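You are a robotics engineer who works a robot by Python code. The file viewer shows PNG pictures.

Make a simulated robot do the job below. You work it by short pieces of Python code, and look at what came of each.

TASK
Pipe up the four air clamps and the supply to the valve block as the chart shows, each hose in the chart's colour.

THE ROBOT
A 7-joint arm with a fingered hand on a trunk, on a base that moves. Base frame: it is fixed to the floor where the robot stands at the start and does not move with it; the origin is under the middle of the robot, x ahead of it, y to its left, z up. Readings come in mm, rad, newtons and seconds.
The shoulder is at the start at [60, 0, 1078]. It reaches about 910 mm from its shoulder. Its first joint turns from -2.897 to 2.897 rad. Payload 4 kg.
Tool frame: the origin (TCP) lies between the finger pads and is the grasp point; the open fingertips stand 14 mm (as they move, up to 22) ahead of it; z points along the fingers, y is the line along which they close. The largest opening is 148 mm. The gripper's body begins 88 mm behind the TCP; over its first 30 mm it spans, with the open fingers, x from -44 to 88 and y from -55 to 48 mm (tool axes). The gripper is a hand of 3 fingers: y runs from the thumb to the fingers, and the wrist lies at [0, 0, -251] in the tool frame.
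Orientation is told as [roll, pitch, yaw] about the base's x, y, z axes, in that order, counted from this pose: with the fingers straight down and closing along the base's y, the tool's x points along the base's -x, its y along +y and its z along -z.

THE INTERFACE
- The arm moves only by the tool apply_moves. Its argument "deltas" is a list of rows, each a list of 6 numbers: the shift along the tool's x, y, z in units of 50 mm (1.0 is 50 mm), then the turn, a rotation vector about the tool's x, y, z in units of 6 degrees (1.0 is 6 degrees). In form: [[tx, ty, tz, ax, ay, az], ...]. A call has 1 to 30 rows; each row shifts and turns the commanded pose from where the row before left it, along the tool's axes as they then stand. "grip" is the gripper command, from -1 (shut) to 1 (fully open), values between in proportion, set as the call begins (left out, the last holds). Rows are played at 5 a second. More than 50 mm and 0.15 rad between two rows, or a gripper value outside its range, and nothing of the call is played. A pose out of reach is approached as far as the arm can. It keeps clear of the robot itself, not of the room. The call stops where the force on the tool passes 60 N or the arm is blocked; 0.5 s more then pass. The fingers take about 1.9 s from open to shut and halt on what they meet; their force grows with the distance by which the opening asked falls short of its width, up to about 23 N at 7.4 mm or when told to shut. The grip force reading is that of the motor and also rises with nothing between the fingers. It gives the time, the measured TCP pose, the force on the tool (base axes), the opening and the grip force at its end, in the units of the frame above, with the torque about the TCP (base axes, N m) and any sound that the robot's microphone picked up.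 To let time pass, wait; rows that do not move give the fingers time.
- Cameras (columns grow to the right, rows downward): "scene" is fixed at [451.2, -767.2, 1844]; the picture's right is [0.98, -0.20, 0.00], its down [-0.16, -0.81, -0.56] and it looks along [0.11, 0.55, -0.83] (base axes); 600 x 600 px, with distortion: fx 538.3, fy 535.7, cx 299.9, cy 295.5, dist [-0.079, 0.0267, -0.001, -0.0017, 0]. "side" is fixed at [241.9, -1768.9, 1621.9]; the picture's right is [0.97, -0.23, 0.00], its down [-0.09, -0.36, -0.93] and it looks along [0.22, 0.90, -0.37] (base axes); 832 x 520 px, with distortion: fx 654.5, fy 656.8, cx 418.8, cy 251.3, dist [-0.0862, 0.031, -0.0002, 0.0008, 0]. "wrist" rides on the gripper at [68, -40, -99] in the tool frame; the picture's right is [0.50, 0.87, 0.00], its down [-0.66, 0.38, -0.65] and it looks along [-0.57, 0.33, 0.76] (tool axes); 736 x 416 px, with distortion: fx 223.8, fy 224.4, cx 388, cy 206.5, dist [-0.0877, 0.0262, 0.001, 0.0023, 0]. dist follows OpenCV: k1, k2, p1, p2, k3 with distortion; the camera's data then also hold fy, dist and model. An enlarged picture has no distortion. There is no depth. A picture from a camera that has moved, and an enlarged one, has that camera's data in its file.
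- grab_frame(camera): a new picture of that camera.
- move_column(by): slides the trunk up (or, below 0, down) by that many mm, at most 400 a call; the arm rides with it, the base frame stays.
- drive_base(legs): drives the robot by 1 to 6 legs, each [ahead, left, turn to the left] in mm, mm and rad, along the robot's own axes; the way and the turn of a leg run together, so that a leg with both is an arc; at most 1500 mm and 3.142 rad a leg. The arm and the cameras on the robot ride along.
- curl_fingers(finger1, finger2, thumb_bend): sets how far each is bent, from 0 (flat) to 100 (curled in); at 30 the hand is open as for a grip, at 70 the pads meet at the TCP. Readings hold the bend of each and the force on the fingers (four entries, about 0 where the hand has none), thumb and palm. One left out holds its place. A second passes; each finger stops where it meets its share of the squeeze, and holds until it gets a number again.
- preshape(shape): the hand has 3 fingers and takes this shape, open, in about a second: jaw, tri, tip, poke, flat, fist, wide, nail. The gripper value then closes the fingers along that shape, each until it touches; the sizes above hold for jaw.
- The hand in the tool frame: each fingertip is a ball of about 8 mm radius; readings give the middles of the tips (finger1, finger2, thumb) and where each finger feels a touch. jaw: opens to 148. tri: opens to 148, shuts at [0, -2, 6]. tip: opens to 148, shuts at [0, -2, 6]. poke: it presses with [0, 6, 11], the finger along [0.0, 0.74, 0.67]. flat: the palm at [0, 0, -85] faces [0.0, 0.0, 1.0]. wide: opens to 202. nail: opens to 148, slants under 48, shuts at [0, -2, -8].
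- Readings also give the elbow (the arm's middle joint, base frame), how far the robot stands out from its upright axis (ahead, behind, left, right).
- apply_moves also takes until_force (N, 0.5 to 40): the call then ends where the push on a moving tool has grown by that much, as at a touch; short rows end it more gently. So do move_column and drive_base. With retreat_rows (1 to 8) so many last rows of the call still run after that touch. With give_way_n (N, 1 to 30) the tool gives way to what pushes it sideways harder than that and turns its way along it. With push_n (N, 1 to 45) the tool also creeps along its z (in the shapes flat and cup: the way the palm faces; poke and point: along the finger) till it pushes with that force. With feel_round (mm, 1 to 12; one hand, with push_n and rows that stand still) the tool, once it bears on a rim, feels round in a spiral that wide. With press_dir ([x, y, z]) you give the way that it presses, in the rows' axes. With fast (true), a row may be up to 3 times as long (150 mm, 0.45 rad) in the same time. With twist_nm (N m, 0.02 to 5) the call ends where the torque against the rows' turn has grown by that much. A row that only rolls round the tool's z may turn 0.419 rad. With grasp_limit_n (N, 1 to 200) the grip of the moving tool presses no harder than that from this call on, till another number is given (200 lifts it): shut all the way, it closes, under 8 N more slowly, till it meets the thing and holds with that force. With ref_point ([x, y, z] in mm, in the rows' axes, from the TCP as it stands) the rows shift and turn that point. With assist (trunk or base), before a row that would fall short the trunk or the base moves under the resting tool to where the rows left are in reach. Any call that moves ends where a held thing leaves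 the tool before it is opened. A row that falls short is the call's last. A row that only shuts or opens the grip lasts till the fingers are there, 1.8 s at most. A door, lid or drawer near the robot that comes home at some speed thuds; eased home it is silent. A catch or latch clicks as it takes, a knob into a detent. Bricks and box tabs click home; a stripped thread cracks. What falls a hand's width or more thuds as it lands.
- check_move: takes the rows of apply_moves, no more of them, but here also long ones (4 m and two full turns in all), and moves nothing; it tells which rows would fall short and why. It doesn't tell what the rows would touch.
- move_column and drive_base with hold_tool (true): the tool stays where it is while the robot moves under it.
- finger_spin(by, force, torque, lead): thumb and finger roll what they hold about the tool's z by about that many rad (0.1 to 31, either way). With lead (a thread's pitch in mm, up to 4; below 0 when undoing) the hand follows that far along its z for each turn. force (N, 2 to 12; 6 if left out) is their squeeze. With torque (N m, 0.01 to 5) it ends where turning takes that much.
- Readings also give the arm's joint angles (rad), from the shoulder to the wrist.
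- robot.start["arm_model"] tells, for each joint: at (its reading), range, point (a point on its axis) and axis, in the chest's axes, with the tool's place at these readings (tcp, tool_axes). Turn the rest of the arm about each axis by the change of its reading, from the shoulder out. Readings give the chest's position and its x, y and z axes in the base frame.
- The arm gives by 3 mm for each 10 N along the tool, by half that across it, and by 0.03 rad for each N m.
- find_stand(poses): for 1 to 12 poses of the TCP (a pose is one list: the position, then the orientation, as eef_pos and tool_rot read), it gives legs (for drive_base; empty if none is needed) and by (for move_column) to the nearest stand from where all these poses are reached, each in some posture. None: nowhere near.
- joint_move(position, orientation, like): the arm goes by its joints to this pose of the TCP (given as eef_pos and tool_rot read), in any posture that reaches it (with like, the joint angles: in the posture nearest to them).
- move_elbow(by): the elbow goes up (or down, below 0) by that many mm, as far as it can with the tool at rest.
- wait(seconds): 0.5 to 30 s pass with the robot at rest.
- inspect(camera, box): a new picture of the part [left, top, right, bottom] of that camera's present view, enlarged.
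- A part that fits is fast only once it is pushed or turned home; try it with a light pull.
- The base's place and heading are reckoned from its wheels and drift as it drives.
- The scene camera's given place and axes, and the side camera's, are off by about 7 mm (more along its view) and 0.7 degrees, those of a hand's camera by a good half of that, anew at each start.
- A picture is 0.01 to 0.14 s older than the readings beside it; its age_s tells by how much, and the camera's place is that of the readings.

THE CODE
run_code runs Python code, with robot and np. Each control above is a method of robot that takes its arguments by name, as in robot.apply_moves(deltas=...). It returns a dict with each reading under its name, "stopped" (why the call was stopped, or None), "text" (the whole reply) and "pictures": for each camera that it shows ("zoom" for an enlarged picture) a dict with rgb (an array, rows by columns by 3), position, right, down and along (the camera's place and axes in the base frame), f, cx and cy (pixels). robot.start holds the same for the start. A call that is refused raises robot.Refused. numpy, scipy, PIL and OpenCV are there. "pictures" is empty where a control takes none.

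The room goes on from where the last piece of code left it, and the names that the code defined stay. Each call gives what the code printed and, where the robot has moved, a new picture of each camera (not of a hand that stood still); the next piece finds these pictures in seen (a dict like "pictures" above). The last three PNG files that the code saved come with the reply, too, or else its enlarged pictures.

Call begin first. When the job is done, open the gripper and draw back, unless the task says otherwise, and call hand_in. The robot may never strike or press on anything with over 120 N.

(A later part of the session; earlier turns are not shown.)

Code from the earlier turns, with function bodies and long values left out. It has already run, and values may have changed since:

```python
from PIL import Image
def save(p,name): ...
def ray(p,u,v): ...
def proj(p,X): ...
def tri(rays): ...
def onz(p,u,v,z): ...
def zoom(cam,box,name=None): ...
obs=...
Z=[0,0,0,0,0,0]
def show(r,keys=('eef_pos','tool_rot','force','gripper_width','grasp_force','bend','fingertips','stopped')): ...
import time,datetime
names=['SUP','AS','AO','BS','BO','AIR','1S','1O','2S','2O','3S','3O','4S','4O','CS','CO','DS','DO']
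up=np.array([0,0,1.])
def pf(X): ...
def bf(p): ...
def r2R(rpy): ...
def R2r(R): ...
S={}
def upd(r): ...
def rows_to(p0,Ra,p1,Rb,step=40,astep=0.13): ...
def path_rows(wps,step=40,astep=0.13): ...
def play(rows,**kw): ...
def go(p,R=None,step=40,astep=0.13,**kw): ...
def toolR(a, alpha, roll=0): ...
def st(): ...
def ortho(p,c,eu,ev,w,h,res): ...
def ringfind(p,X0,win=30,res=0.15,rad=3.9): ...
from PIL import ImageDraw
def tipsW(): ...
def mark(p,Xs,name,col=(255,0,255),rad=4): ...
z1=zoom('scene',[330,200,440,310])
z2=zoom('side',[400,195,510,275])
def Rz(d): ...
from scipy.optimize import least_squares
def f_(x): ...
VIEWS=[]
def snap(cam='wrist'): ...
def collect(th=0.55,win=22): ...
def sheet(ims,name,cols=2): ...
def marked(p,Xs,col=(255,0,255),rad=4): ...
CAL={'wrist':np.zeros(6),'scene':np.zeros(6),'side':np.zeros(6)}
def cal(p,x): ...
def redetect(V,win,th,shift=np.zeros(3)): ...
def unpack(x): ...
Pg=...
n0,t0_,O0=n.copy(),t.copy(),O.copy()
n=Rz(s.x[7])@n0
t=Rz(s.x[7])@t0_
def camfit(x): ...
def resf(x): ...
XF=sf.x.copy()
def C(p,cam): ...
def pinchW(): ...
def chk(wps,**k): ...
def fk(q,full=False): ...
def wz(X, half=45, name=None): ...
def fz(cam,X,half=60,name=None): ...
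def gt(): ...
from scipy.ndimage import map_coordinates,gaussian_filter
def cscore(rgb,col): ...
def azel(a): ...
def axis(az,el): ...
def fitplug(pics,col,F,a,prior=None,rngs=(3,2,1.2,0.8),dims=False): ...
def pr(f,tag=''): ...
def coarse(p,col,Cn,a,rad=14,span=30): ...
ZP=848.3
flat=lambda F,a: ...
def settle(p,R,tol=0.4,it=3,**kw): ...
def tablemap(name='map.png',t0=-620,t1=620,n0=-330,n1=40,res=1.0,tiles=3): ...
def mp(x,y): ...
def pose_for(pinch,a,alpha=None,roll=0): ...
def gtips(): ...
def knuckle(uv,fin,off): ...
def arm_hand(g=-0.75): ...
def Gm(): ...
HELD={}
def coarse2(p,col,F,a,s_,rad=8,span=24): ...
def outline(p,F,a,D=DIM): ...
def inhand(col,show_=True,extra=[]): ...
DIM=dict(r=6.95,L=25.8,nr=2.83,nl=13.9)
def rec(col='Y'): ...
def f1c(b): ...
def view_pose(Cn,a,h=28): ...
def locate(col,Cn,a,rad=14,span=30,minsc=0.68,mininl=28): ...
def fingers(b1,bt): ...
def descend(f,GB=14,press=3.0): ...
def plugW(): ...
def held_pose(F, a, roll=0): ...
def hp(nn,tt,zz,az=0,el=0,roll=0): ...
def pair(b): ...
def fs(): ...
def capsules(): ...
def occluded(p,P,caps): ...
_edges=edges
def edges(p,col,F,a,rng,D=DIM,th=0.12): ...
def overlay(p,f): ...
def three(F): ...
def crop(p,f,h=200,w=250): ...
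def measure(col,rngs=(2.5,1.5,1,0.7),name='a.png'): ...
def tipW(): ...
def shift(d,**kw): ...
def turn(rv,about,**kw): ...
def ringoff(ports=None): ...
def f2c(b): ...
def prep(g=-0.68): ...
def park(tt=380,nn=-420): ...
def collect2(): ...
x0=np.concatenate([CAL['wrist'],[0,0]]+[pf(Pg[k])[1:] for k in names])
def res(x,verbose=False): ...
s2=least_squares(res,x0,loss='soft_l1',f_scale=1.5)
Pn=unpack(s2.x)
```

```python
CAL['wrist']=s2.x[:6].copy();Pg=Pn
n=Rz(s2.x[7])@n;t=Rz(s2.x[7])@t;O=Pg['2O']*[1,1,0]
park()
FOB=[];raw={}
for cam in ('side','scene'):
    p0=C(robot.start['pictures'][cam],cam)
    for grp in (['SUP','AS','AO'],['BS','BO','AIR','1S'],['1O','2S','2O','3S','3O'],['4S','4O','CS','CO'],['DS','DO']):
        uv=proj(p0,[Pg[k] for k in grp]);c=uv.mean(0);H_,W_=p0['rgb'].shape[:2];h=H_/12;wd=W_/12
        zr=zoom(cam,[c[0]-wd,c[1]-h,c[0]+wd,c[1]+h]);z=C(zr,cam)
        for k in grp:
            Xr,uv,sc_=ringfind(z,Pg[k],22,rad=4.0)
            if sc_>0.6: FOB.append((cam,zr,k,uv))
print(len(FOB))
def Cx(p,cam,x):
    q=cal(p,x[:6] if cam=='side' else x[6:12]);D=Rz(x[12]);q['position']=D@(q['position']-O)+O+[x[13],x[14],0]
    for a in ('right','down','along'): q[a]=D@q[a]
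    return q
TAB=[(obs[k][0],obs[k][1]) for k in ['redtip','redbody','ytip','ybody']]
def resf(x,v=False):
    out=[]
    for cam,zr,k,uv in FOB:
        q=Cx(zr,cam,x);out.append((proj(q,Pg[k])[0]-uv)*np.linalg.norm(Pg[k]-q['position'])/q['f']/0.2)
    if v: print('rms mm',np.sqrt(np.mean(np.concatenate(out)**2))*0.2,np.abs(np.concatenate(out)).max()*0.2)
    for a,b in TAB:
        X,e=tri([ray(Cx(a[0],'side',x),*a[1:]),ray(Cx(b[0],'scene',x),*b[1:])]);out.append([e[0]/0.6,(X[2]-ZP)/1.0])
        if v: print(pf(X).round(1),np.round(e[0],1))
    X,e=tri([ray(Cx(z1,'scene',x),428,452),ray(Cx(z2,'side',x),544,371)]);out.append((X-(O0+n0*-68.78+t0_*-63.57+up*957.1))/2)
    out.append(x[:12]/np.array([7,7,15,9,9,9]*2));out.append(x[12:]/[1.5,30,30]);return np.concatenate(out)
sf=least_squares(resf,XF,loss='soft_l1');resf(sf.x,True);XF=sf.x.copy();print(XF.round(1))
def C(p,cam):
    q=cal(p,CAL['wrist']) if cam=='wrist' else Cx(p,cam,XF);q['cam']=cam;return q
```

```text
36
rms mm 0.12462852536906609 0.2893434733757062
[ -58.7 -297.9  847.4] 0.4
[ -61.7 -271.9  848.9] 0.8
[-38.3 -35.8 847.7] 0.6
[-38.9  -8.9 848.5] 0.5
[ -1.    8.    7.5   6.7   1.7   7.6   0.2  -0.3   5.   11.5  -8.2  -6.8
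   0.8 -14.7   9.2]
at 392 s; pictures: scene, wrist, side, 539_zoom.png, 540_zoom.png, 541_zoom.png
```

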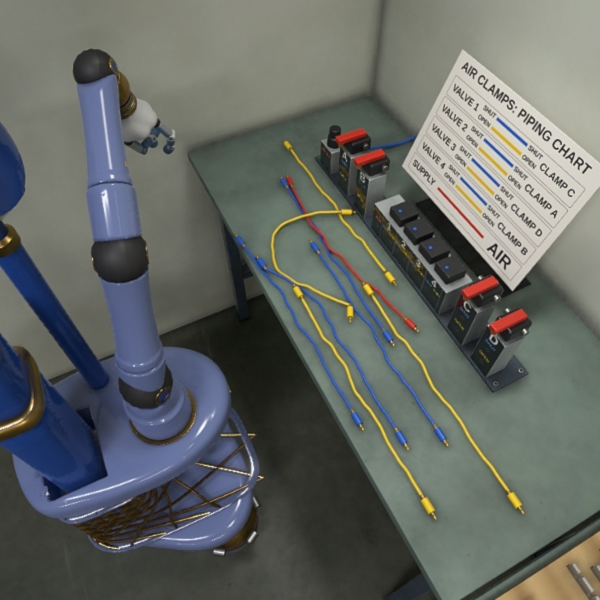

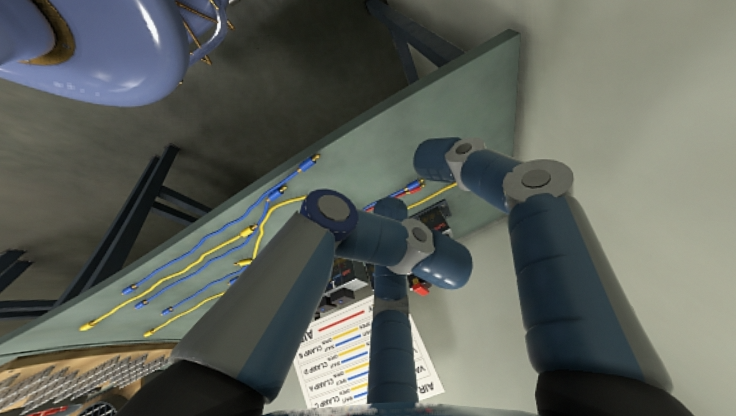

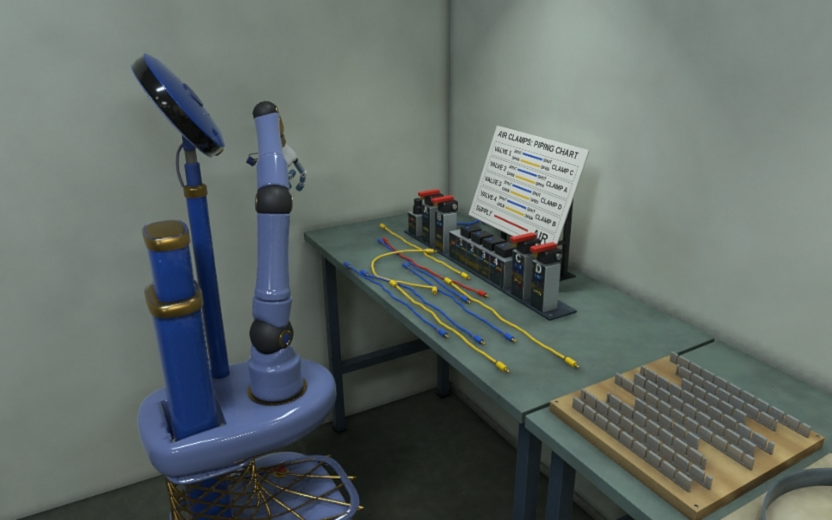

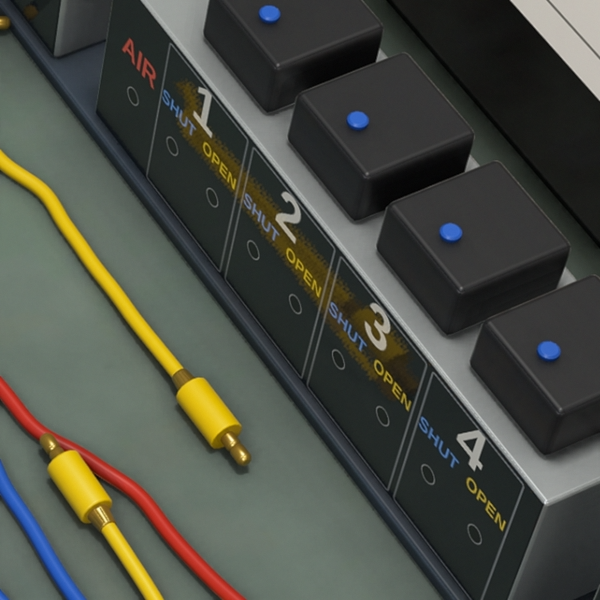

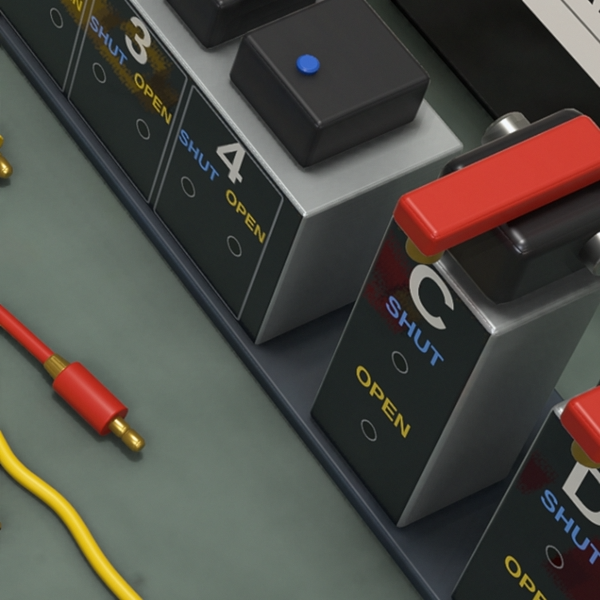

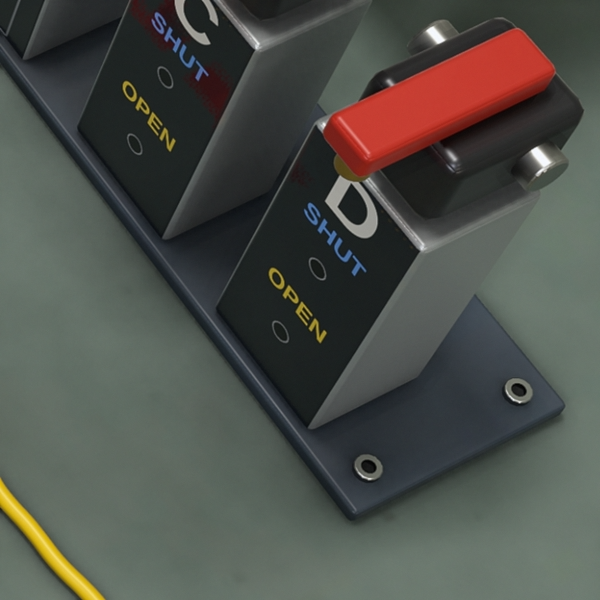

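```python
def blank(): Image.new('RGB',(8,8)).save('a.png')
FER=dict(r0=4.45,r1=3.55,L=8.)
def outline(p,F,a,D=DIM):
    v=p['position']-F;vp=v-a*(v@a);d=np.linalg.norm(vp);e1=vp/d;e2=np.cross(a,e1);P=[];N=[];K=[]
    ax_=abs(v@a)/d
    def side(rs_,ss,kind):
        for sg in (1,-1):
            for r,s_ in zip(rs_,ss): c=r/d;nn=c*e1+sg*np.sqrt(1-c*c)*e2;P.append(F+a*s_+r*nn);N.append(nn);K.append(kind)
    ss=np.linspace(-D['L']+1.5,-1.5,13);side([D['r']]*13,ss,0)
    behind=v@a<0;hid=np.sqrt(D['r']**2-D['nr']**2)*ax_
    ss=[s_ for s_ in [1.5,2.5,3.5,7.5,8.5,9.5,10.5,11.5]];side([D['nr']]*8,ss,1)
    for i in range(16):
        if ss[i%8]<hid+0.5: K[len(K)-16+i]=-1
    ss=np.array([3,4,5,6,7.]);side(FER['r0']+(FER['r1']-FER['r0'])*ss/FER['L'],-D['L']-ss,1)
    for i in range(10):
        if ss[i%5]<np.sqrt(D['r']**2-4**2)*ax_+0.5: K[len(K)-10+i]=-1
    for s_,sg in ((0,1),(-D['L'],-1)):
        vis=(v-a*s_)@a*sg>0
        for th in np.radians([-72,-64,-56,-48,-42,42,48,56,64,72]):
            nn=(-1 if vis else 1)*np.cos(th)*e1+np.sin(th)*e2;P.append(F+a*(s_-0.15*sg)+(D['r']-0.15)*nn);N.append(a*sg+0.0*nn);K.append(2)
    vis=(v-a*D['nl'])@a>0
    for th in np.radians([-30,0,30]):
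        nn=(-1 if vis else 1)*np.cos(th)*e1+np.sin(th)*e2;P.append(F+a*D['nl']+1.7*nn);N.append(a);K.append(3)
    return np.array(P),np.array(N),np.array(K)
def edges(p,col,F,a,rng,D=DIM,th=0.12):
    e,sc=_edges(p,col,F,a,rng,D,th);P,N,K=outline(p,F,a,D);m=K<0
    if 'caps' in p: m|=occluded(p,P,p['caps'])
    return [k for k in e if not m[k[0]]],sc
def overlay(p,f):
    im=Image.fromarray(p['rgb'].astype(np.uint8));d=ImageDraw.Draw(im);P,N,K=outline(p,f['F'],f['a'],f['D'])
    m=occluded(p,P,p['caps']) if 'caps' in p else np.zeros(len(P),bool)
    for (u,v),o,k in zip(proj(p,P),m,K):
        if k>=0: d.ellipse([u-1,v-1,u+1,v+1],fill=(255,0,255) if o else (0,255,255))
    return np.array(im)
def crop(p,f,h=150,w=200):
    u,v=proj(p,f['F']-10*f['a'])[0].astype(int);im=np.pad(overlay(p,f),((h,h),(w,w),(0,0)));u=np.clip(u,0,p['rgb'].shape[1]);v=np.clip(v,0,p['rgb'].shape[0]);return im[v:v+2*h,u:u+2*w]
def locfix(col,Cn,az,rad=12,span=30,name='a.png',zw=0.3):
    a=axis(np.radians(az),0);pics=[fz('scene',Cn,55),fz('side',Cn,45)]
    b=coarse(pics[0],col,Cn,a,rad,span);f=fitplug(pics,col,b[1]+13*b[2],b[2],prior=lambda F,a:[((F-13*a)[2]-ZP)*zw],rngs=(3,2,1.2,0.8));f['pics']=pics;pr(f,'fix %.2f'%b[0])
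    if name: sheet([crop(p_,f) for p_ in pics],name,2)
    return f
f=locfix('Y',mp(400,66),-25)
```

```text
fix 0.83 F [-16.2 212.6 847.7] az/el [-21.6  -6.6] [64, 71] 126 0.09
at 392 s; pictures: a.png
```

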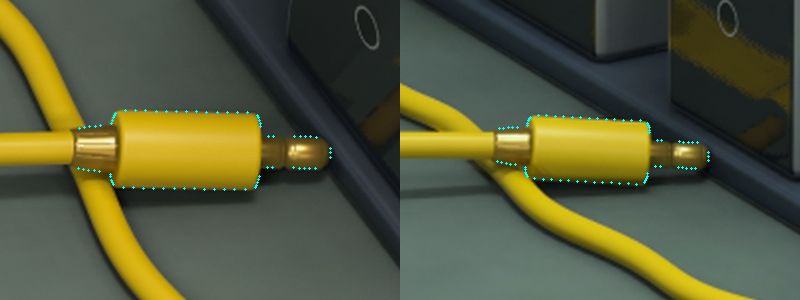

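```python
def hor(a): a=a*[1,1,0];return a/np.linalg.norm(a)
def lower_on(f,col,GB=14,OP=63,al=None,via=True):
    a=hor(f['a']);g=f['F']-GB*f['a'];g[2]=ZP+2.5
    pair(OP)
    r=go(*pose_for(g-8*a+up*22,a,al),step=25)
    if r['stopped']: raise RuntimeError('stop')
    upd(robot.wait(seconds=0.5));z=wz(f['F']-10*a,32);z['caps']=capsules();zc=(f['F']-13*f['a'])[2];el=f['a'][2]
    f2=fitplug([z],col,f['F'],f['a'],prior=lambda F,a_:[((F-13*a_)[2]-zc)*1.0,(a_[2]-el)*30],rngs=(4,2.5,1.5,0.8));pr(f2,'wrist');S['ov']=crop(z,f2)
    if f2['inl']<25 or np.linalg.norm(f2['F']-f['F'])>7: Image.fromarray(S['ov']).save('a.png');raise RuntimeError('poor wrist fit')
    F=0.5*(f['F']+f2['F']);a=hor(f['a']+f2['a']);g=F-GB*a;g[2]=ZP+2.5
    go(*pose_for(g+up*9,a,al),step=10);settle(*pose_for(g+up*3,a,al),tol=0.7,it=2)
    r=upd(robot.apply_moves(deltas=path_rows([(S['p']-up*12,None)],step=1.0),until_force=2.0));upd(robot.wait(seconds=0.5))
    print('down',pf(tipsW()[:2]).round(1).tolist(),S['r']['mean force'],(r['stopped'] or 'NO TOUCH')[:20]);fs()
    HELD.update(F=Gm().T@(F-S['p']),a=Gm().T@f2['a'],col=col)
    return F,a
play(path_rows([pose_for(bf([-170,260,960]),axis(-0.2,0)),pose_for(bf([-90,240,900]),hor(f['a']))]))
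F,a=lower_on(f,'Y')
pair(68.5);print(pf(tipsW()[:2]).round(1).tolist(),S['r']['mean force'],S['r']['bend']);fs()
WOFF=np.zeros(3)
def measure(col=None,rngs=(3,2,1.2,0.7),name='a.png',ring=True):
    global WOFF
    col=col or HELD['col'];WOFF=ringoff()[0] if ring else np.zeros(3)
    F,a=plugW();pics=three(F-8*a);f=fitplug(pics,col,F,a,rngs=rngs);G=Gm()
    HELD.update(F=G.T@(f['F']-S['p']),a=G.T@f['a'],col=col,f=f,pics=pics);pr(f,'held');T=gtips();d=0.5*(T[0]+T[1])-HELD['F']+G.T@WOFF;a_=HELD['a'];u2=np.cross(a_,[1,0,0]);u2/=np.linalg.norm(u2)
    print('   tip',pf(f['F']+14*f['a']).round(1),'yaw/alpha',np.degrees([np.arcsin(a_[0]),np.arctan2(a_[2],a_[1])]).round(1),'pinch behind %.1f side %.1f above %.1f'%(-d@a_,d@np.cross(u2,a_),d@u2),'woff',(WOFF@np.stack([n,t,up],1)).round(1))
    if name: sheet([crop(p_,f) for p_ in pics],name,3)
    return f
measure();
```

```text
wrist F [-15.6 211.6 848.2] az/el [-21.4  -5.9] [51] 45 0.15
down [[-19.0, 231.8, 850.1], [-32.3, 198.6, 849.9]] [-0.01, 0.52, 1.76] stopped in row 7: th
G tips [[18.0, 10.2, 6.2], [-17.8, 10.0, 6.0], [0.0, 28.2, -38.5]] ff [0.5, 1.6] 0.0 touch [[20.4, 6.6, 14.5], [-19.8, 6.0, 15.0], None]
[[-20.2, 227.9, 850.4], [-32.6, 200.8, 851.1]] [-0.12, -0.62, 5.16] [64.0, 64.0, 100.0]
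G tips [[14.7, 9.3, 8.8], [-15.1, 8.6, 7.1], [0.0, 28.2, -38.5]] ff [2.8, 3.6] 0.0 touch [[15.8, 4.2, 17.5], [-16.5, 5.0, 16.8], None]
held F [-16.6 210.8 847.9] az/el [-23.   -6.3] [37, 38, 23] 71 0.22
   tip [ -3.7 205.3 846.3] yaw/alpha [-1.5 41.5] pinch behind 10.7 side 0.2 above 1.9 woff [0.4 0.6 0.2]
at 403 s; pictures: scene, wrist, side, a.png
```

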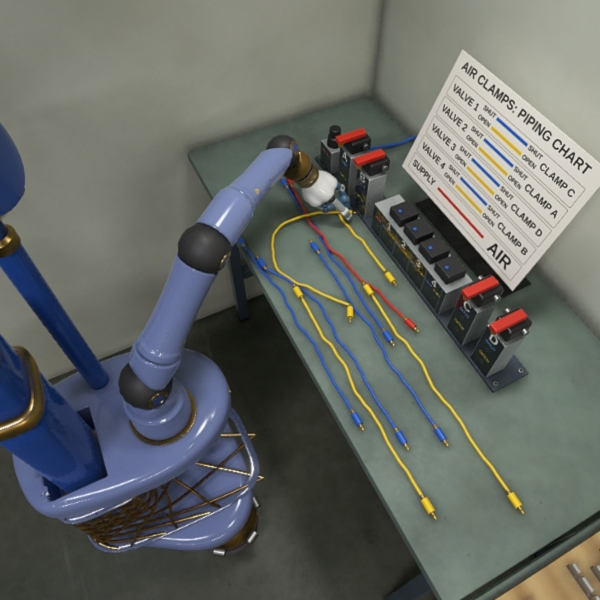

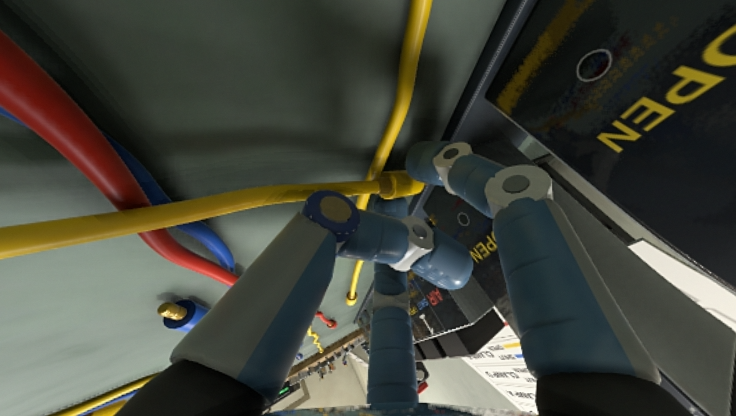

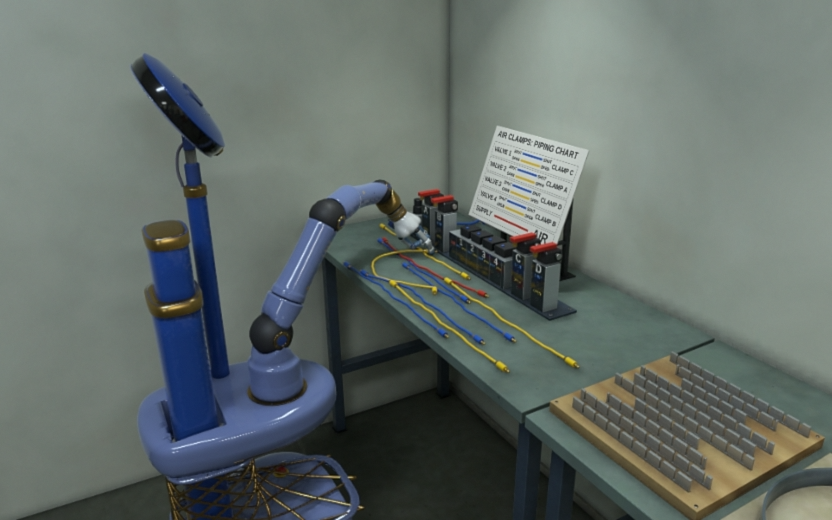

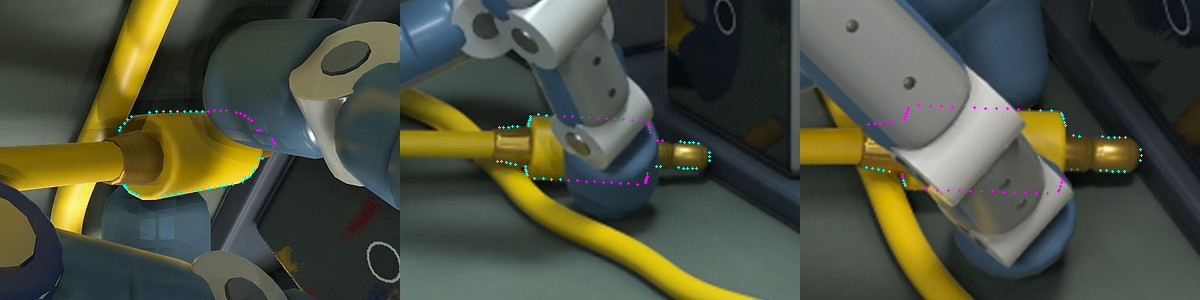

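```python
pair(63);z0=S['p'][2]
shift(up*1.3-1.5*a,tail=[Z,Z]);print(S['p'][2]-z0,pf(tipsW()[:2]).round(1).tolist())
pair(68.5);print(pf(tipsW()[:2]).round(1).tolist(),S['r']['mean force'],S['r']['bend']);fs()
measure();
```

```text
STOPPED stopped in row 3: the held thing left the tool; the commanded pose is now the measured one
0.6999999999999318 [[-16.3, 230.9, 849.3], [-31.2, 191.1, 849.5]]
[[-26.8, 227.0, 850.1], [-33.8, 204.2, 849.5]] [0.39, -0.19, 1.82] [67.0, 67.0, 100.0]
G tips [[11.9, 4.6, 6.0], [-11.9, 5.9, 7.5], [0.0, 28.2, -38.5]] ff [8.9, 9.5] 0.0 touch [[8.4, 3.9, 7.7], [-8.0, 5.5, 9.2], None]
held F [-16.6 211.  847.3] az/el [-20.6  -5.4] [21, 13, 8] 32 0.12
   tip [ -3.5 206.1 846. ] yaw/alpha [ 0.9 40.6] pinch behind 14.4 side -1.1 above 0.5 woff [-0.  -0.7 -0.7]
at 407 s; pictures: scene, wrist, side, a.png
```

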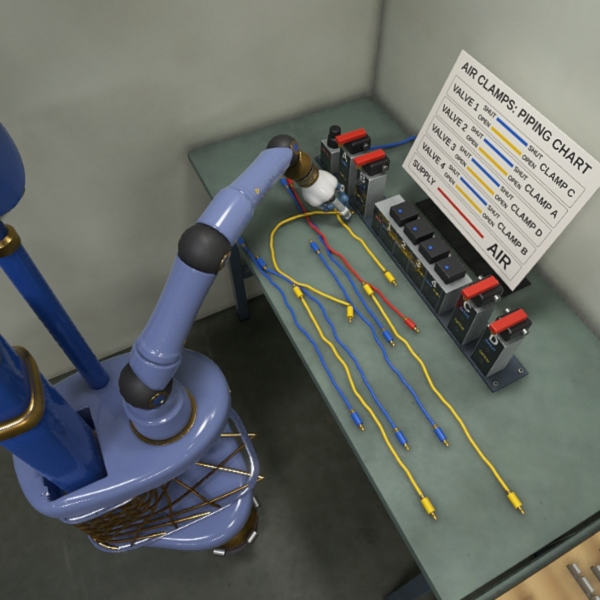

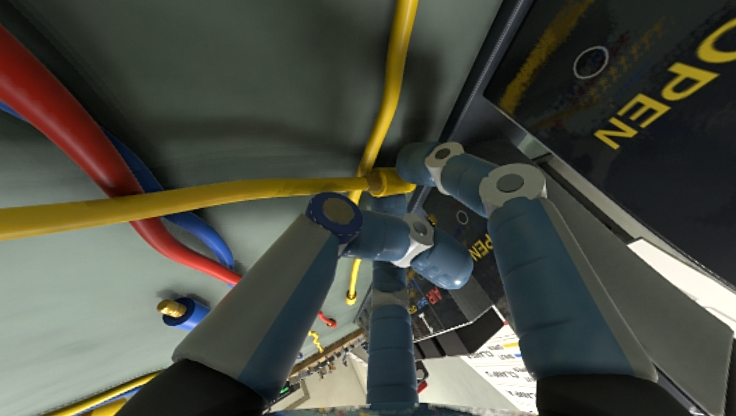

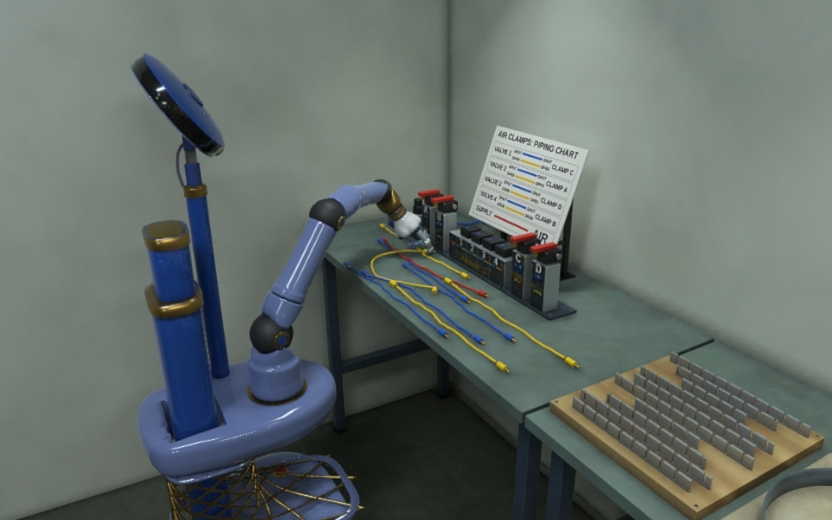

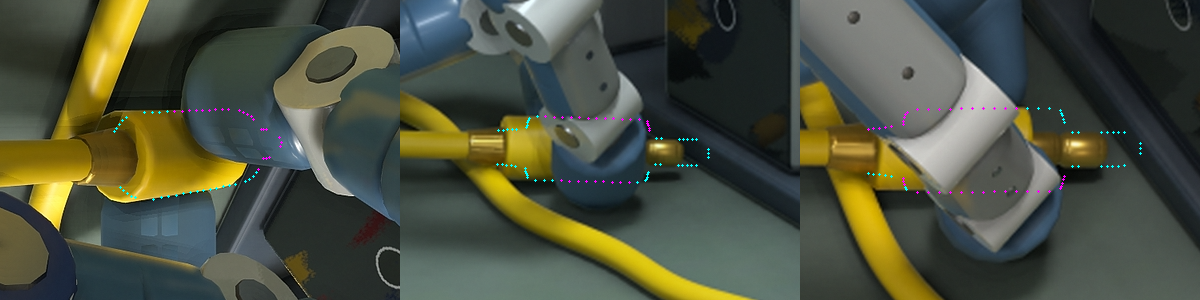

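```python
def multifit(pics,col,F,a,rngs=(2.5,1.5,1,0.7),wide=True):
    s_=np.cross(up,a);s_/=np.linalg.norm(s_);u_=np.cross(a,s_);c=F-13*a;best=None
    starts=[(0,0),(-4,0),(4,0),(0,10),(-4,10),(0,-8),(0,20)] if wide else [(0,0)]
    for da,pit in starts:
        a2=np.cos(np.radians(pit))*a+np.sin(np.radians(pit))*u_
        try: f=fitplug(pics,col,c+(13+da)*a2,a2,rngs=rngs)
        except ValueError: continue
        if best is None or f['inl']>best['inl']: best=f
    return best
def measure(col=None,rngs=(2.5,1.5,1,0.7),name='a.png',ring=True,wide=True):
    global WOFF
    col=col or HELD['col'];WOFF=ringoff()[0] if ring else np.zeros(3)
    F,a=plugW();pics=three(F-8*a);f=multifit(pics,col,F,a,rngs,wide);G=Gm()
    HELD.update(F=G.T@(f['F']-S['p']),a=G.T@f['a'],col=col,f=f,pics=pics);pr(f,'held');T=gtips();d=0.5*(T[0]+T[1])-HELD['F']+G.T@WOFF;a_=HELD['a'];u2=np.cross(a_,[1,0,0]);u2/=np.linalg.norm(u2)
    print('   tip',pf(f['F']+14*f['a']).round(1),'yaw/alpha',np.degrees([np.arcsin(a_[0]),np.arctan2(a_[2],a_[1])]).round(1),'pinch behind %.1f side %.1f above %.1f'%(-d@a_,d@np.cross(u2,a_),d@u2),'woff',(WOFF@np.stack([n,t,up],1)).round(1))
    if name: sheet([crop(p_,f) for p_ in pics],name,3)
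    return f
t0=time.time();measure();print(time.time()-t0)
```

```text
held F [-22. 213. 848.] az/el [-21.2  -5.2] [30, 38, 21] 67 0.14
   tip [ -9.  208.  846.7] yaw/alpha [ 0.3 40.4] pinch behind 8.5 side -1.2 above 0.4 woff [-0.  -0.7 -0.6]
40.261138916015625
at 407 s; pictures: a.png
```

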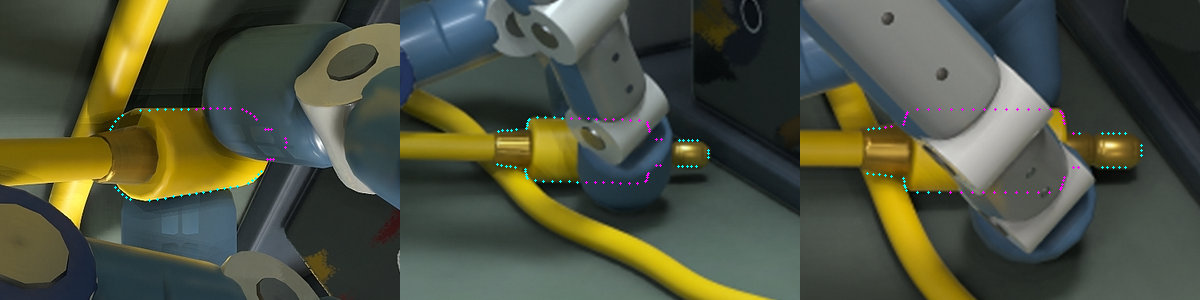

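```python
def proj(p,X):
    D=np.atleast_2d(np.array(X,float))-p['position'];z=D@p['along'];x=D@p['right']/z;y=D@p['down']/z
    if p.get('dist') is not None:
        k1,k2,p1,p2,k3=p['dist'];r2=x*x+y*y;g=1+k1*r2+k2*r2*r2
        x,y=x*g+2*p1*x*y+p2*(r2+2*x*x),y*g+p1*(r2+2*y*y)+2*p2*x*y
    return np.stack([p['f']*x+p['cx'],p.get('fy',p['f'])*y+p['cy']],1)
def _tab():
    T=[]  # s, r, mode(0 side,1 rim), sign/theta, kind, hide-depth, end sign
    for sg in (1,-1):
        for s_ in np.linspace(-DIM['L']+1.5,-1.5,13): T.append((s_,DIM['r'],0,sg,0,99,0))
        for s_ in [1.5,2.5,3.5,7.5,8.5,9.5,10.5,11.5]: T.append((s_,DIM['nr'],0,sg,1,s_/6.35,0))
        for s_ in [3,4,5,6,7.]: T.append((-DIM['L']-s_,FER['r0']+(FER['r1']-FER['r0'])*s_/FER['L'],0,sg,1,s_/5.7,0))
    for s_,sg in ((-0.15,1),(-DIM['L']+0.15,-1)):
        for th in np.radians([-72,-64,-56,-48,-42,42,48,56,64,72]): T.append((s_,DIM['r']-0.15,1,th,2,99,sg))
    for th in np.radians([-30,0,30]): T.append((DIM['nl'],1.7,1,th,3,99,1))
    return np.array(T,float)
TB=_tab()
def cr(a,b): return np.array([a[1]*b[2]-a[2]*b[1],a[2]*b[0]-a[0]*b[2],a[0]*b[1]-a[1]*b[0]])
def outline(p,F,a,D=None):
    v=p['position']-F;va=v@a;vp=v-a*va;d=np.sqrt(vp@vp);e1=vp/d;e2=cr(a,e1);s_,r,md,q,K,hd,sg=TB.T
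    c=np.where(md==0,r/d,np.where((va-s_)*sg>0,-1,1)*np.cos(q));sn=np.where(md==0,q*np.sqrt(1-(r/d)**2),np.sin(q))
    nn=c[:,None]*e1+sn[:,None]*e2;P=F+s_[:,None]*a+r[:,None]*nn;N=np.where(md[:,None]==0,nn,sg[:,None]*a)
    return P,N,np.where(hd<abs(va)/d+0.08,-1,K).astype(int)
def occluded(p,P,caps):
    o=p['position'];D=P-o;L=np.linalg.norm(D,axis=1);D=D/L[:,None];u=np.linspace(0,1,9)[:,None]
    cs=[(a+(b-a)*u-o,np.full(9,r)) for a,b,r in caps if not(p['cam']=='wrist' and r>30)];c=np.vstack([k[0] for k in cs]);r=np.concatenate([k[1] for k in cs])
    al=D@c.T;d2=(c*c).sum(1)[None]-al*al;return ((d2<r*r)&(al<L[:,None]-2)).any(1)
def edges(p,col,F,a,rng,th=0.12):
    P,N,K=outline(p,F,a);uv=proj(p,P);n2=proj(p,P+0.3*N)-uv;ta=proj(p,P+0.3*a)-uv;ta/=np.linalg.norm(ta,axis=1)[:,None]
    m=TB[:,2]==0;n2[m]-=ta[m]*np.sum(n2[m]*ta[m],1)[:,None];n2/=np.linalg.norm(n2,axis=1)[:,None]
    sc=p['f']/((F-p['position'])@p['along']);key='_s'+col
    if key not in p: p[key]=gaussian_filter(cscore(p['rgb'],col),0.8);p['_sN']=gaussian_filter(cscore(p['rgb'],'N'),0.8)
    ss=np.arange(-rng*sc-3,rng*sc+3.01,0.25);q=uv[:,None]+ss[None,:,None]*n2[:,None];co=[q[...,1],q[...,0]];H_,W_=p[key].shape
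    g=np.where(((K==0)|(K==2))[:,None],map_coordinates(p[key],co,order=1),map_coordinates(p['_sN'],co,order=1))
    dd=np.where(g[:,:-16]>0.2,g[:,:-16]-g[:,16:],0);j=dd.argmax(1);I=np.arange(len(P))
    ok=(dd[I,j]>th)&(j>0)&(j<dd.shape[1]-1)&(K>=0)&(q.min((1,2))>1)&(q[...,0].max(1)<W_-2)&(q[...,1].max(1)<H_-2)
    if 'caps' in p: ok&=~occluded(p,P,p['caps'])
    mid=0.5*(g[I,np.maximum(0,j-4)]+g[I,np.minimum(g.shape[1]-1,j+20)]);seg=g[I[:,None],j[:,None]+np.arange(17)];k=np.abs(seg-mid[:,None]).argmin(1)
    return I[ok],q[I,j+k][ok],n2[ok],sc
def fitplug(pics,col,F,a,prior=None,rngs=(3,2,1.2,0.8),woff=None):
    # x: sleeve middle, az, el (scaled), wrist camera shift
    x=np.array([*(F-13*a),*(np.array(azel(a))*30),0,0,0]);x0=x.copy();sw=woff if woff else 0.01
    def un(x): a=axis(x[3]/30,x[4]/30);return x[:3]+13*a,a
    for rg in rngs:
        F,a=un(x);E=[edges(p,col,F-x[5:]*(p.get('cam')=='wrist'),a,rg) for p in pics]
        def rs(x):
            F,a=un(x);return np.concatenate([np.sum((proj(p,outline(p,F-x[5:]*(p.get('cam')=='wrist'),a)[0][I])-q)*nn,1)/sc for p,(I,q,nn,sc) in zip(pics,E)])
        def ex(x): return np.concatenate([(x[:5]-x0[:5])*0.02,x[5:]*0.3/sw]+([np.atleast_1d(prior(*un(x)))] if prior else []))
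        for it in range(5):
            r=rs(x);w_=1/np.sqrt(1+(r/(rg/4))**2);f0=np.concatenate([r*w_,ex(x)])
            J=np.stack([(np.concatenate([rs(x+e)*w_,ex(x+e)])-f0)/1e-3 for e in np.eye(8)*1e-3],1);x=x-np.linalg.lstsq(J,f0,rcond=None)[0]
    F,a=un(x);r=rs(x)
    return dict(F=F.copy(),a=a,D=DIM,n=[len(e[0]) for e in E],inl=int((np.abs(r)<0.3).sum()),med=float(np.median(np.abs(r))) if len(r) else 9,w=x[5:].copy())
def multifit(pics,col,F,a,rngs=(2.5,1.5,1,0.7),wide=True):
    s_=np.cross(up,a);s_/=np.linalg.norm(s_);u_=np.cross(a,s_);c=F-13*a;best=None
    for da,pit,yw in ([(0,0,0),(-4,0,0),(4,0,0),(0,10,0),(-4,10,0),(0,-8,0),(0,20,0),(0,0,8),(0,0,-8),(0,10,8),(0,10,-8)] if wide else [(0,0,0)]):
        a2=a+np.tan(np.radians(pit))*u_+np.tan(np.radians(yw))*s_;a2/=np.linalg.norm(a2)
        f=fitplug(pics,col,c+(13+da)*a2,a2,rngs=rngs,woff=0.6)
        if best is None or f['inl']>best['inl']: best=f
    return best
t0=time.time();measure();print(time.time()-t0)
F,a=plugW()
r=play(path_rows([(S['p']+up*6-4*n,None),held_pose(Pg['BO']-24*n,axis(-0.1,0),-10)],step=8,astep=0.06)+[Z]);fs()
if not r['stopped']: measure()
print(pf(Pg['BO']))
```

```text
held F [-21.9 213.1 847.9] az/el [-22.1  -4.9] [31, 38, 21] 69 0.13
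   tip [ -9.  207.9 846.7] yaw/alpha [-0.6 40. ] pinch behind 8.6 side -1.5 above 0.6 woff [-0.  -0.7 -0.6]
12.84436583518982
G tips [[12.1, 3.1, 6.3], [-12.3, 2.9, 6.2], [0.0, 28.2, -38.5]] ff [8.2, 8.1] 0.1 touch [[7.6, 2.8, 7.3], [-7.0, 3.1, 6.2], None]
held F [-25.7 205.1 877. ] az/el [-8.7 -0.7] [34, 38, 34] 100 0.13
   tip [-11.9 202.9 876.8] yaw/alpha [-3.5 41.2] pinch behind 6.5 side -1.8 above 2.1 woff [ 1.3 -1.6  0.9]
[-7.10542736e-15  2.05470517e+02  8.78863235e+02]
at 409 s; pictures: scene, wrist, side, a.png
```

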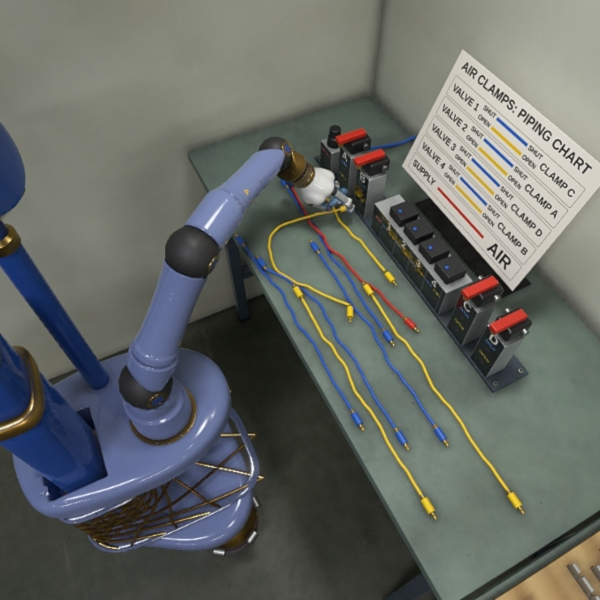

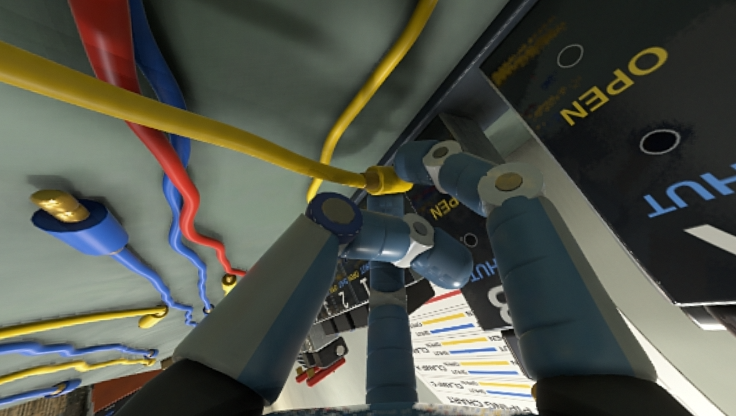

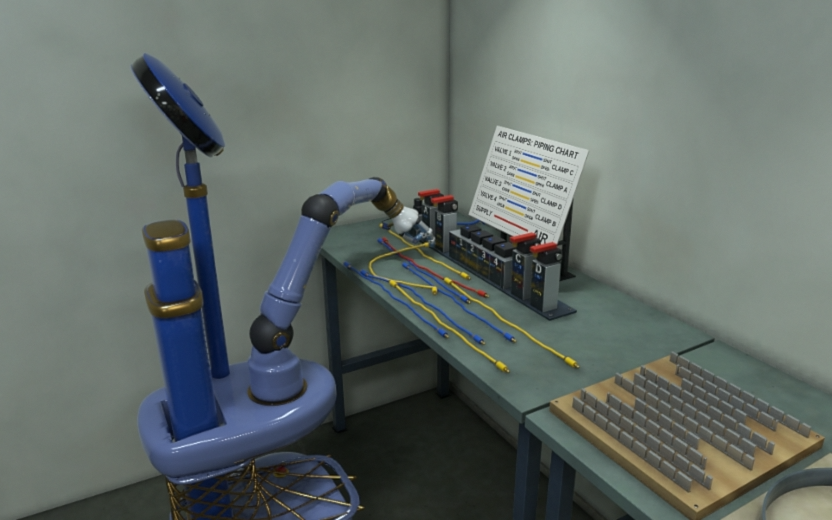

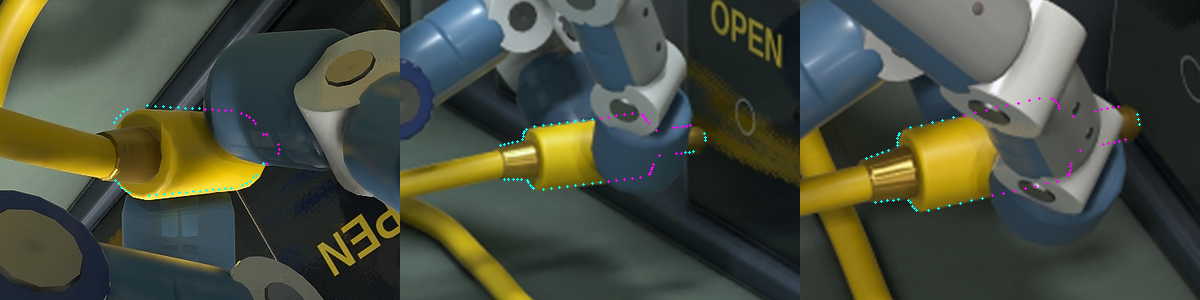

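```python
play(path_rows([held_pose(Pg['BO']-19*n,axis(0,0),-10)],step=4,astep=0.05)+[Z]);fs()
measure(wide=False,name='a.png')
d=Pg['BO']-tipW();d-=n*(d@n);print('corr',d@t,d[2])
p0=S['p'].copy();T0=tipW()
r=upd(robot.apply_moves(deltas=path_rows([(S['p']+d+2*n,None),(S['p']+d+15*n,None)],step=1.5),until_force=3.0));print(r['text'].split('\n')[-2:],pf(tipW()).round(1),r['force']);fs()
measure(wide=True,name='b.png');
```

```text
G tips [[12.1, 3.1, 6.3], [-12.3, 2.9, 6.2], [0.0, 28.2, -38.5]] ff [8.3, 8.2] 0.0 touch [[7.5, 1.9, 5.4], [-7.3, 3.7, 7.8], None]
held F [-18.8 206.8 878.6] az/el [-0.2  0.2] [35, 36, 34] 86 0.1
   tip [ -4.8 206.7 878.6] yaw/alpha [-3.4 41.2] pinch behind 6.9 side -1.8 above 1.7 woff [ 0.4 -0.6  0.8]
corr -1.245952114714351 0.2617162600300844
['chest axes: [[0.9647, 0.2633, 0.0], [-0.2633, 0.9647, -0.0002], [0.0, 0.0002, 1.0]]', "stopped in row 10: the force on the tool changed by as much as was asked; the commanded pose now lies on the row's line, as far along as the tool got"] [  5.5 204.7 879.7] [-0.8, 1.2, 0.6]
G tips [[13.3, 2.0, 5.7], [-11.2, 2.0, 5.5], [0.0, 28.2, -38.5]] ff [9.5, 8.2] 0.0 touch [[7.6, 0.2, 6.5], [-6.3, 0.8, 6.1], None]
held F [ -9.6 205.  878.5] az/el [-0.6  3.2] [39, 36, 35] 96 0.11
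   tip [  4.4 204.9 879.3] yaw/alpha [-4.4 38.2] pinch behind 6.0 side 0.1 above 2.2 woff [ 1.4  0.6 -0.1]
at 413 s; pictures: scene, wrist, side, a.png, b.png
```

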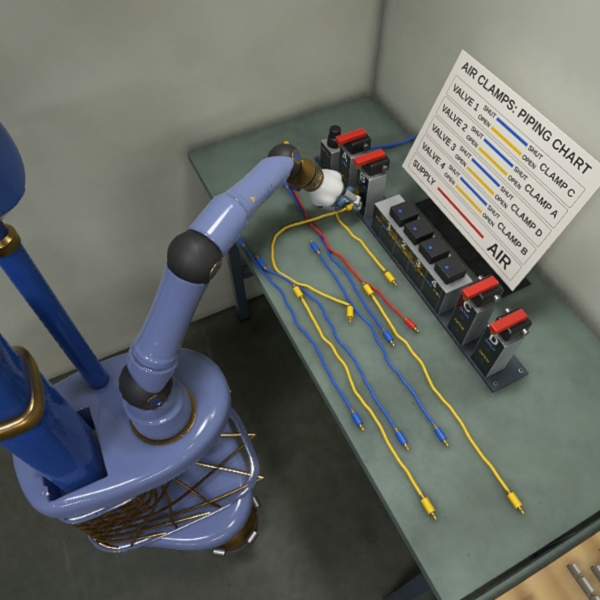

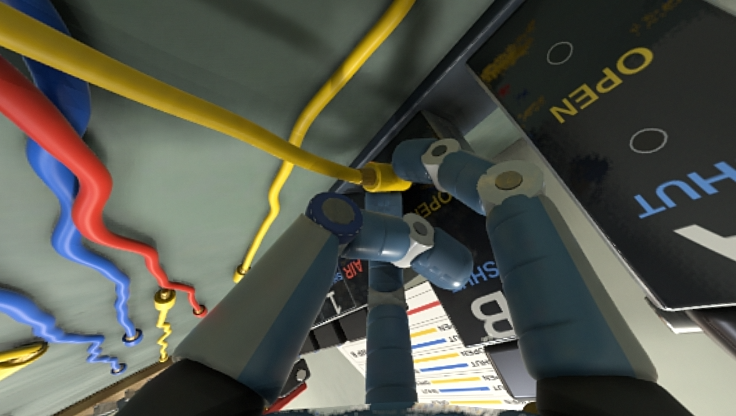

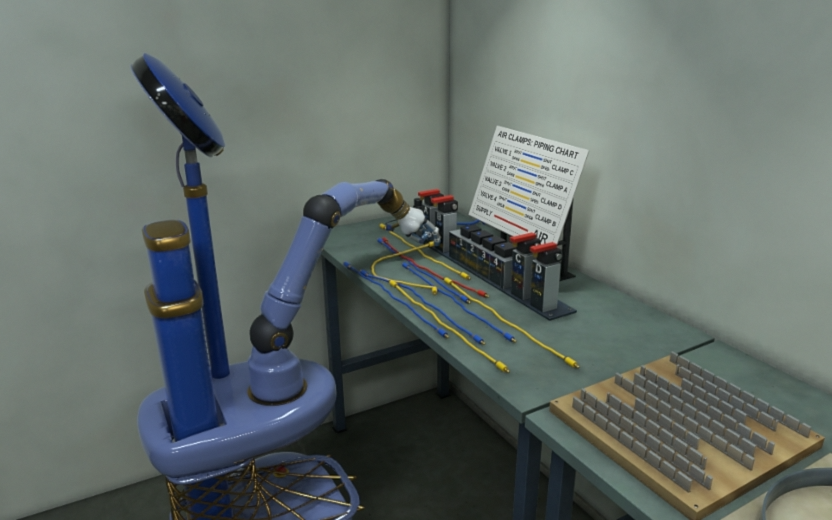

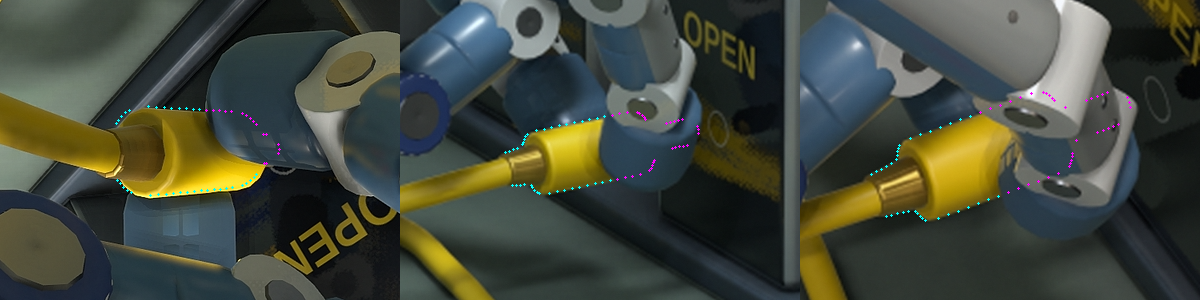

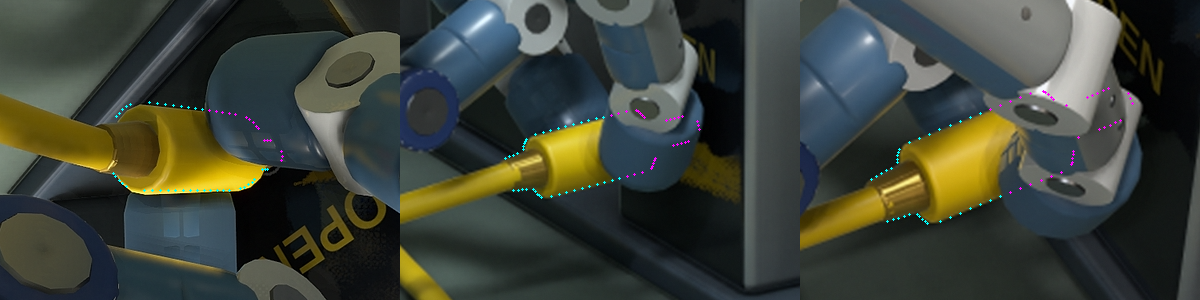

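```python
def Fp(r=None):
    r=r or S['r'];F=np.array(r.get('mean force',r['force']));return np.array([F@n,F@t,F[2]])
def sounds(r): return [l for l in r['text'].split('\n') if any(w_ in l.lower() for w_ in ('sound','click','thud','hear','crack'))]
for i in range(9):
    F_=Fp();d=1.2*n+np.clip(F_[1]*0.35,-0.6,0.6)*t+np.clip(F_[2]*0.35,-0.6,0.6)*up
    r=upd(robot.apply_moves(deltas=path_rows([(S['p']+d,None)])+[Z,Z]));print(i,pf(tipW()).round(1),Fp().round(1),gtips()[:2].round(1).tolist(),r['finger forces'][:2],sounds(r),r['stopped'] or '')
    if Fp()[0]<-9 or r['stopped']: break
fs();measure(wide=True);
```

```text
0 [  4.6 204.9 879.1] [-1.8  0.8  0.4] [[13.3, 2.0, 5.7], [-11.2, 2.0, 5.5]] [9.5, 8.3] [] 
1 [  5.  206.7 878.5] [-3.6  0.2  0.5] [[13.3, 2.0, 5.7], [-10.5, 0.3, 4.7]] [9.1, 8.5] [] 
2 [  6.1 205.7 879.4] [-4.   0.2  0.1] [[14.0, 1.2, 6.2], [-10.5, 0.3, 4.7]] [9.1, 8.5] [] 
3 [  6.8 206.2 878.8] [-3.1  1.   0.3] [[14.0, 1.2, 6.2], [-10.5, 0.3, 4.7]] [9.5, 8.4] [] 
4 [  7.6 206.2 878.1] [-2.9 -0.   0. ] [[14.0, 1.2, 6.2], [-10.5, 0.3, 4.7]] [9.0, 9.0] [] 
5 [  8.1 206.3 878.2] [-3.3  0.1  0.6] [[14.0, 1.2, 6.2], [-10.5, 0.3, 4.7]] [8.9, 8.7] [] 
6 [ 10.3 206.3 880.4] [-5.  -0.1  1. ] [[13.2, 0.5, 5.1], [-11.8, 0.1, 4.5]] [9.2, 9.3] [] 
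7 [ 10.7 207.2 880.2] [-5.7  0.4  0.6] [[13.0, 0.1, 4.8], [-11.8, 0.1, 4.5]] [9.3, 9.3] [] 
8 [ 10.8 206.4 879.9] [-6.3  0.2  0.2] [[11.6, 0.7, 5.2], [-11.0, -1.0, 5.6]] [9.3, 9.7] [] 
G tips [[11.6, 0.7, 5.2], [-11.0, -1.0, 5.6], [0.0, 28.2, -38.5]] ff [9.3, 9.7] 0.0 touch [[7.3, -1.1, 5.3], [-6.2, -0.7, 6.1], None]
held F [ -5.6 205.3 878.9] az/el [-3.4  1.6] [34, 37, 35] 94 0.11
   tip [  8.3 204.5 879.3] yaw/alpha [-6.9 40.4] pinch behind 6.9 side -1.0 above 1.9 woff [-0.3 -0.3  0.8]
at 420 s; pictures: scene, wrist, side, a.png
```

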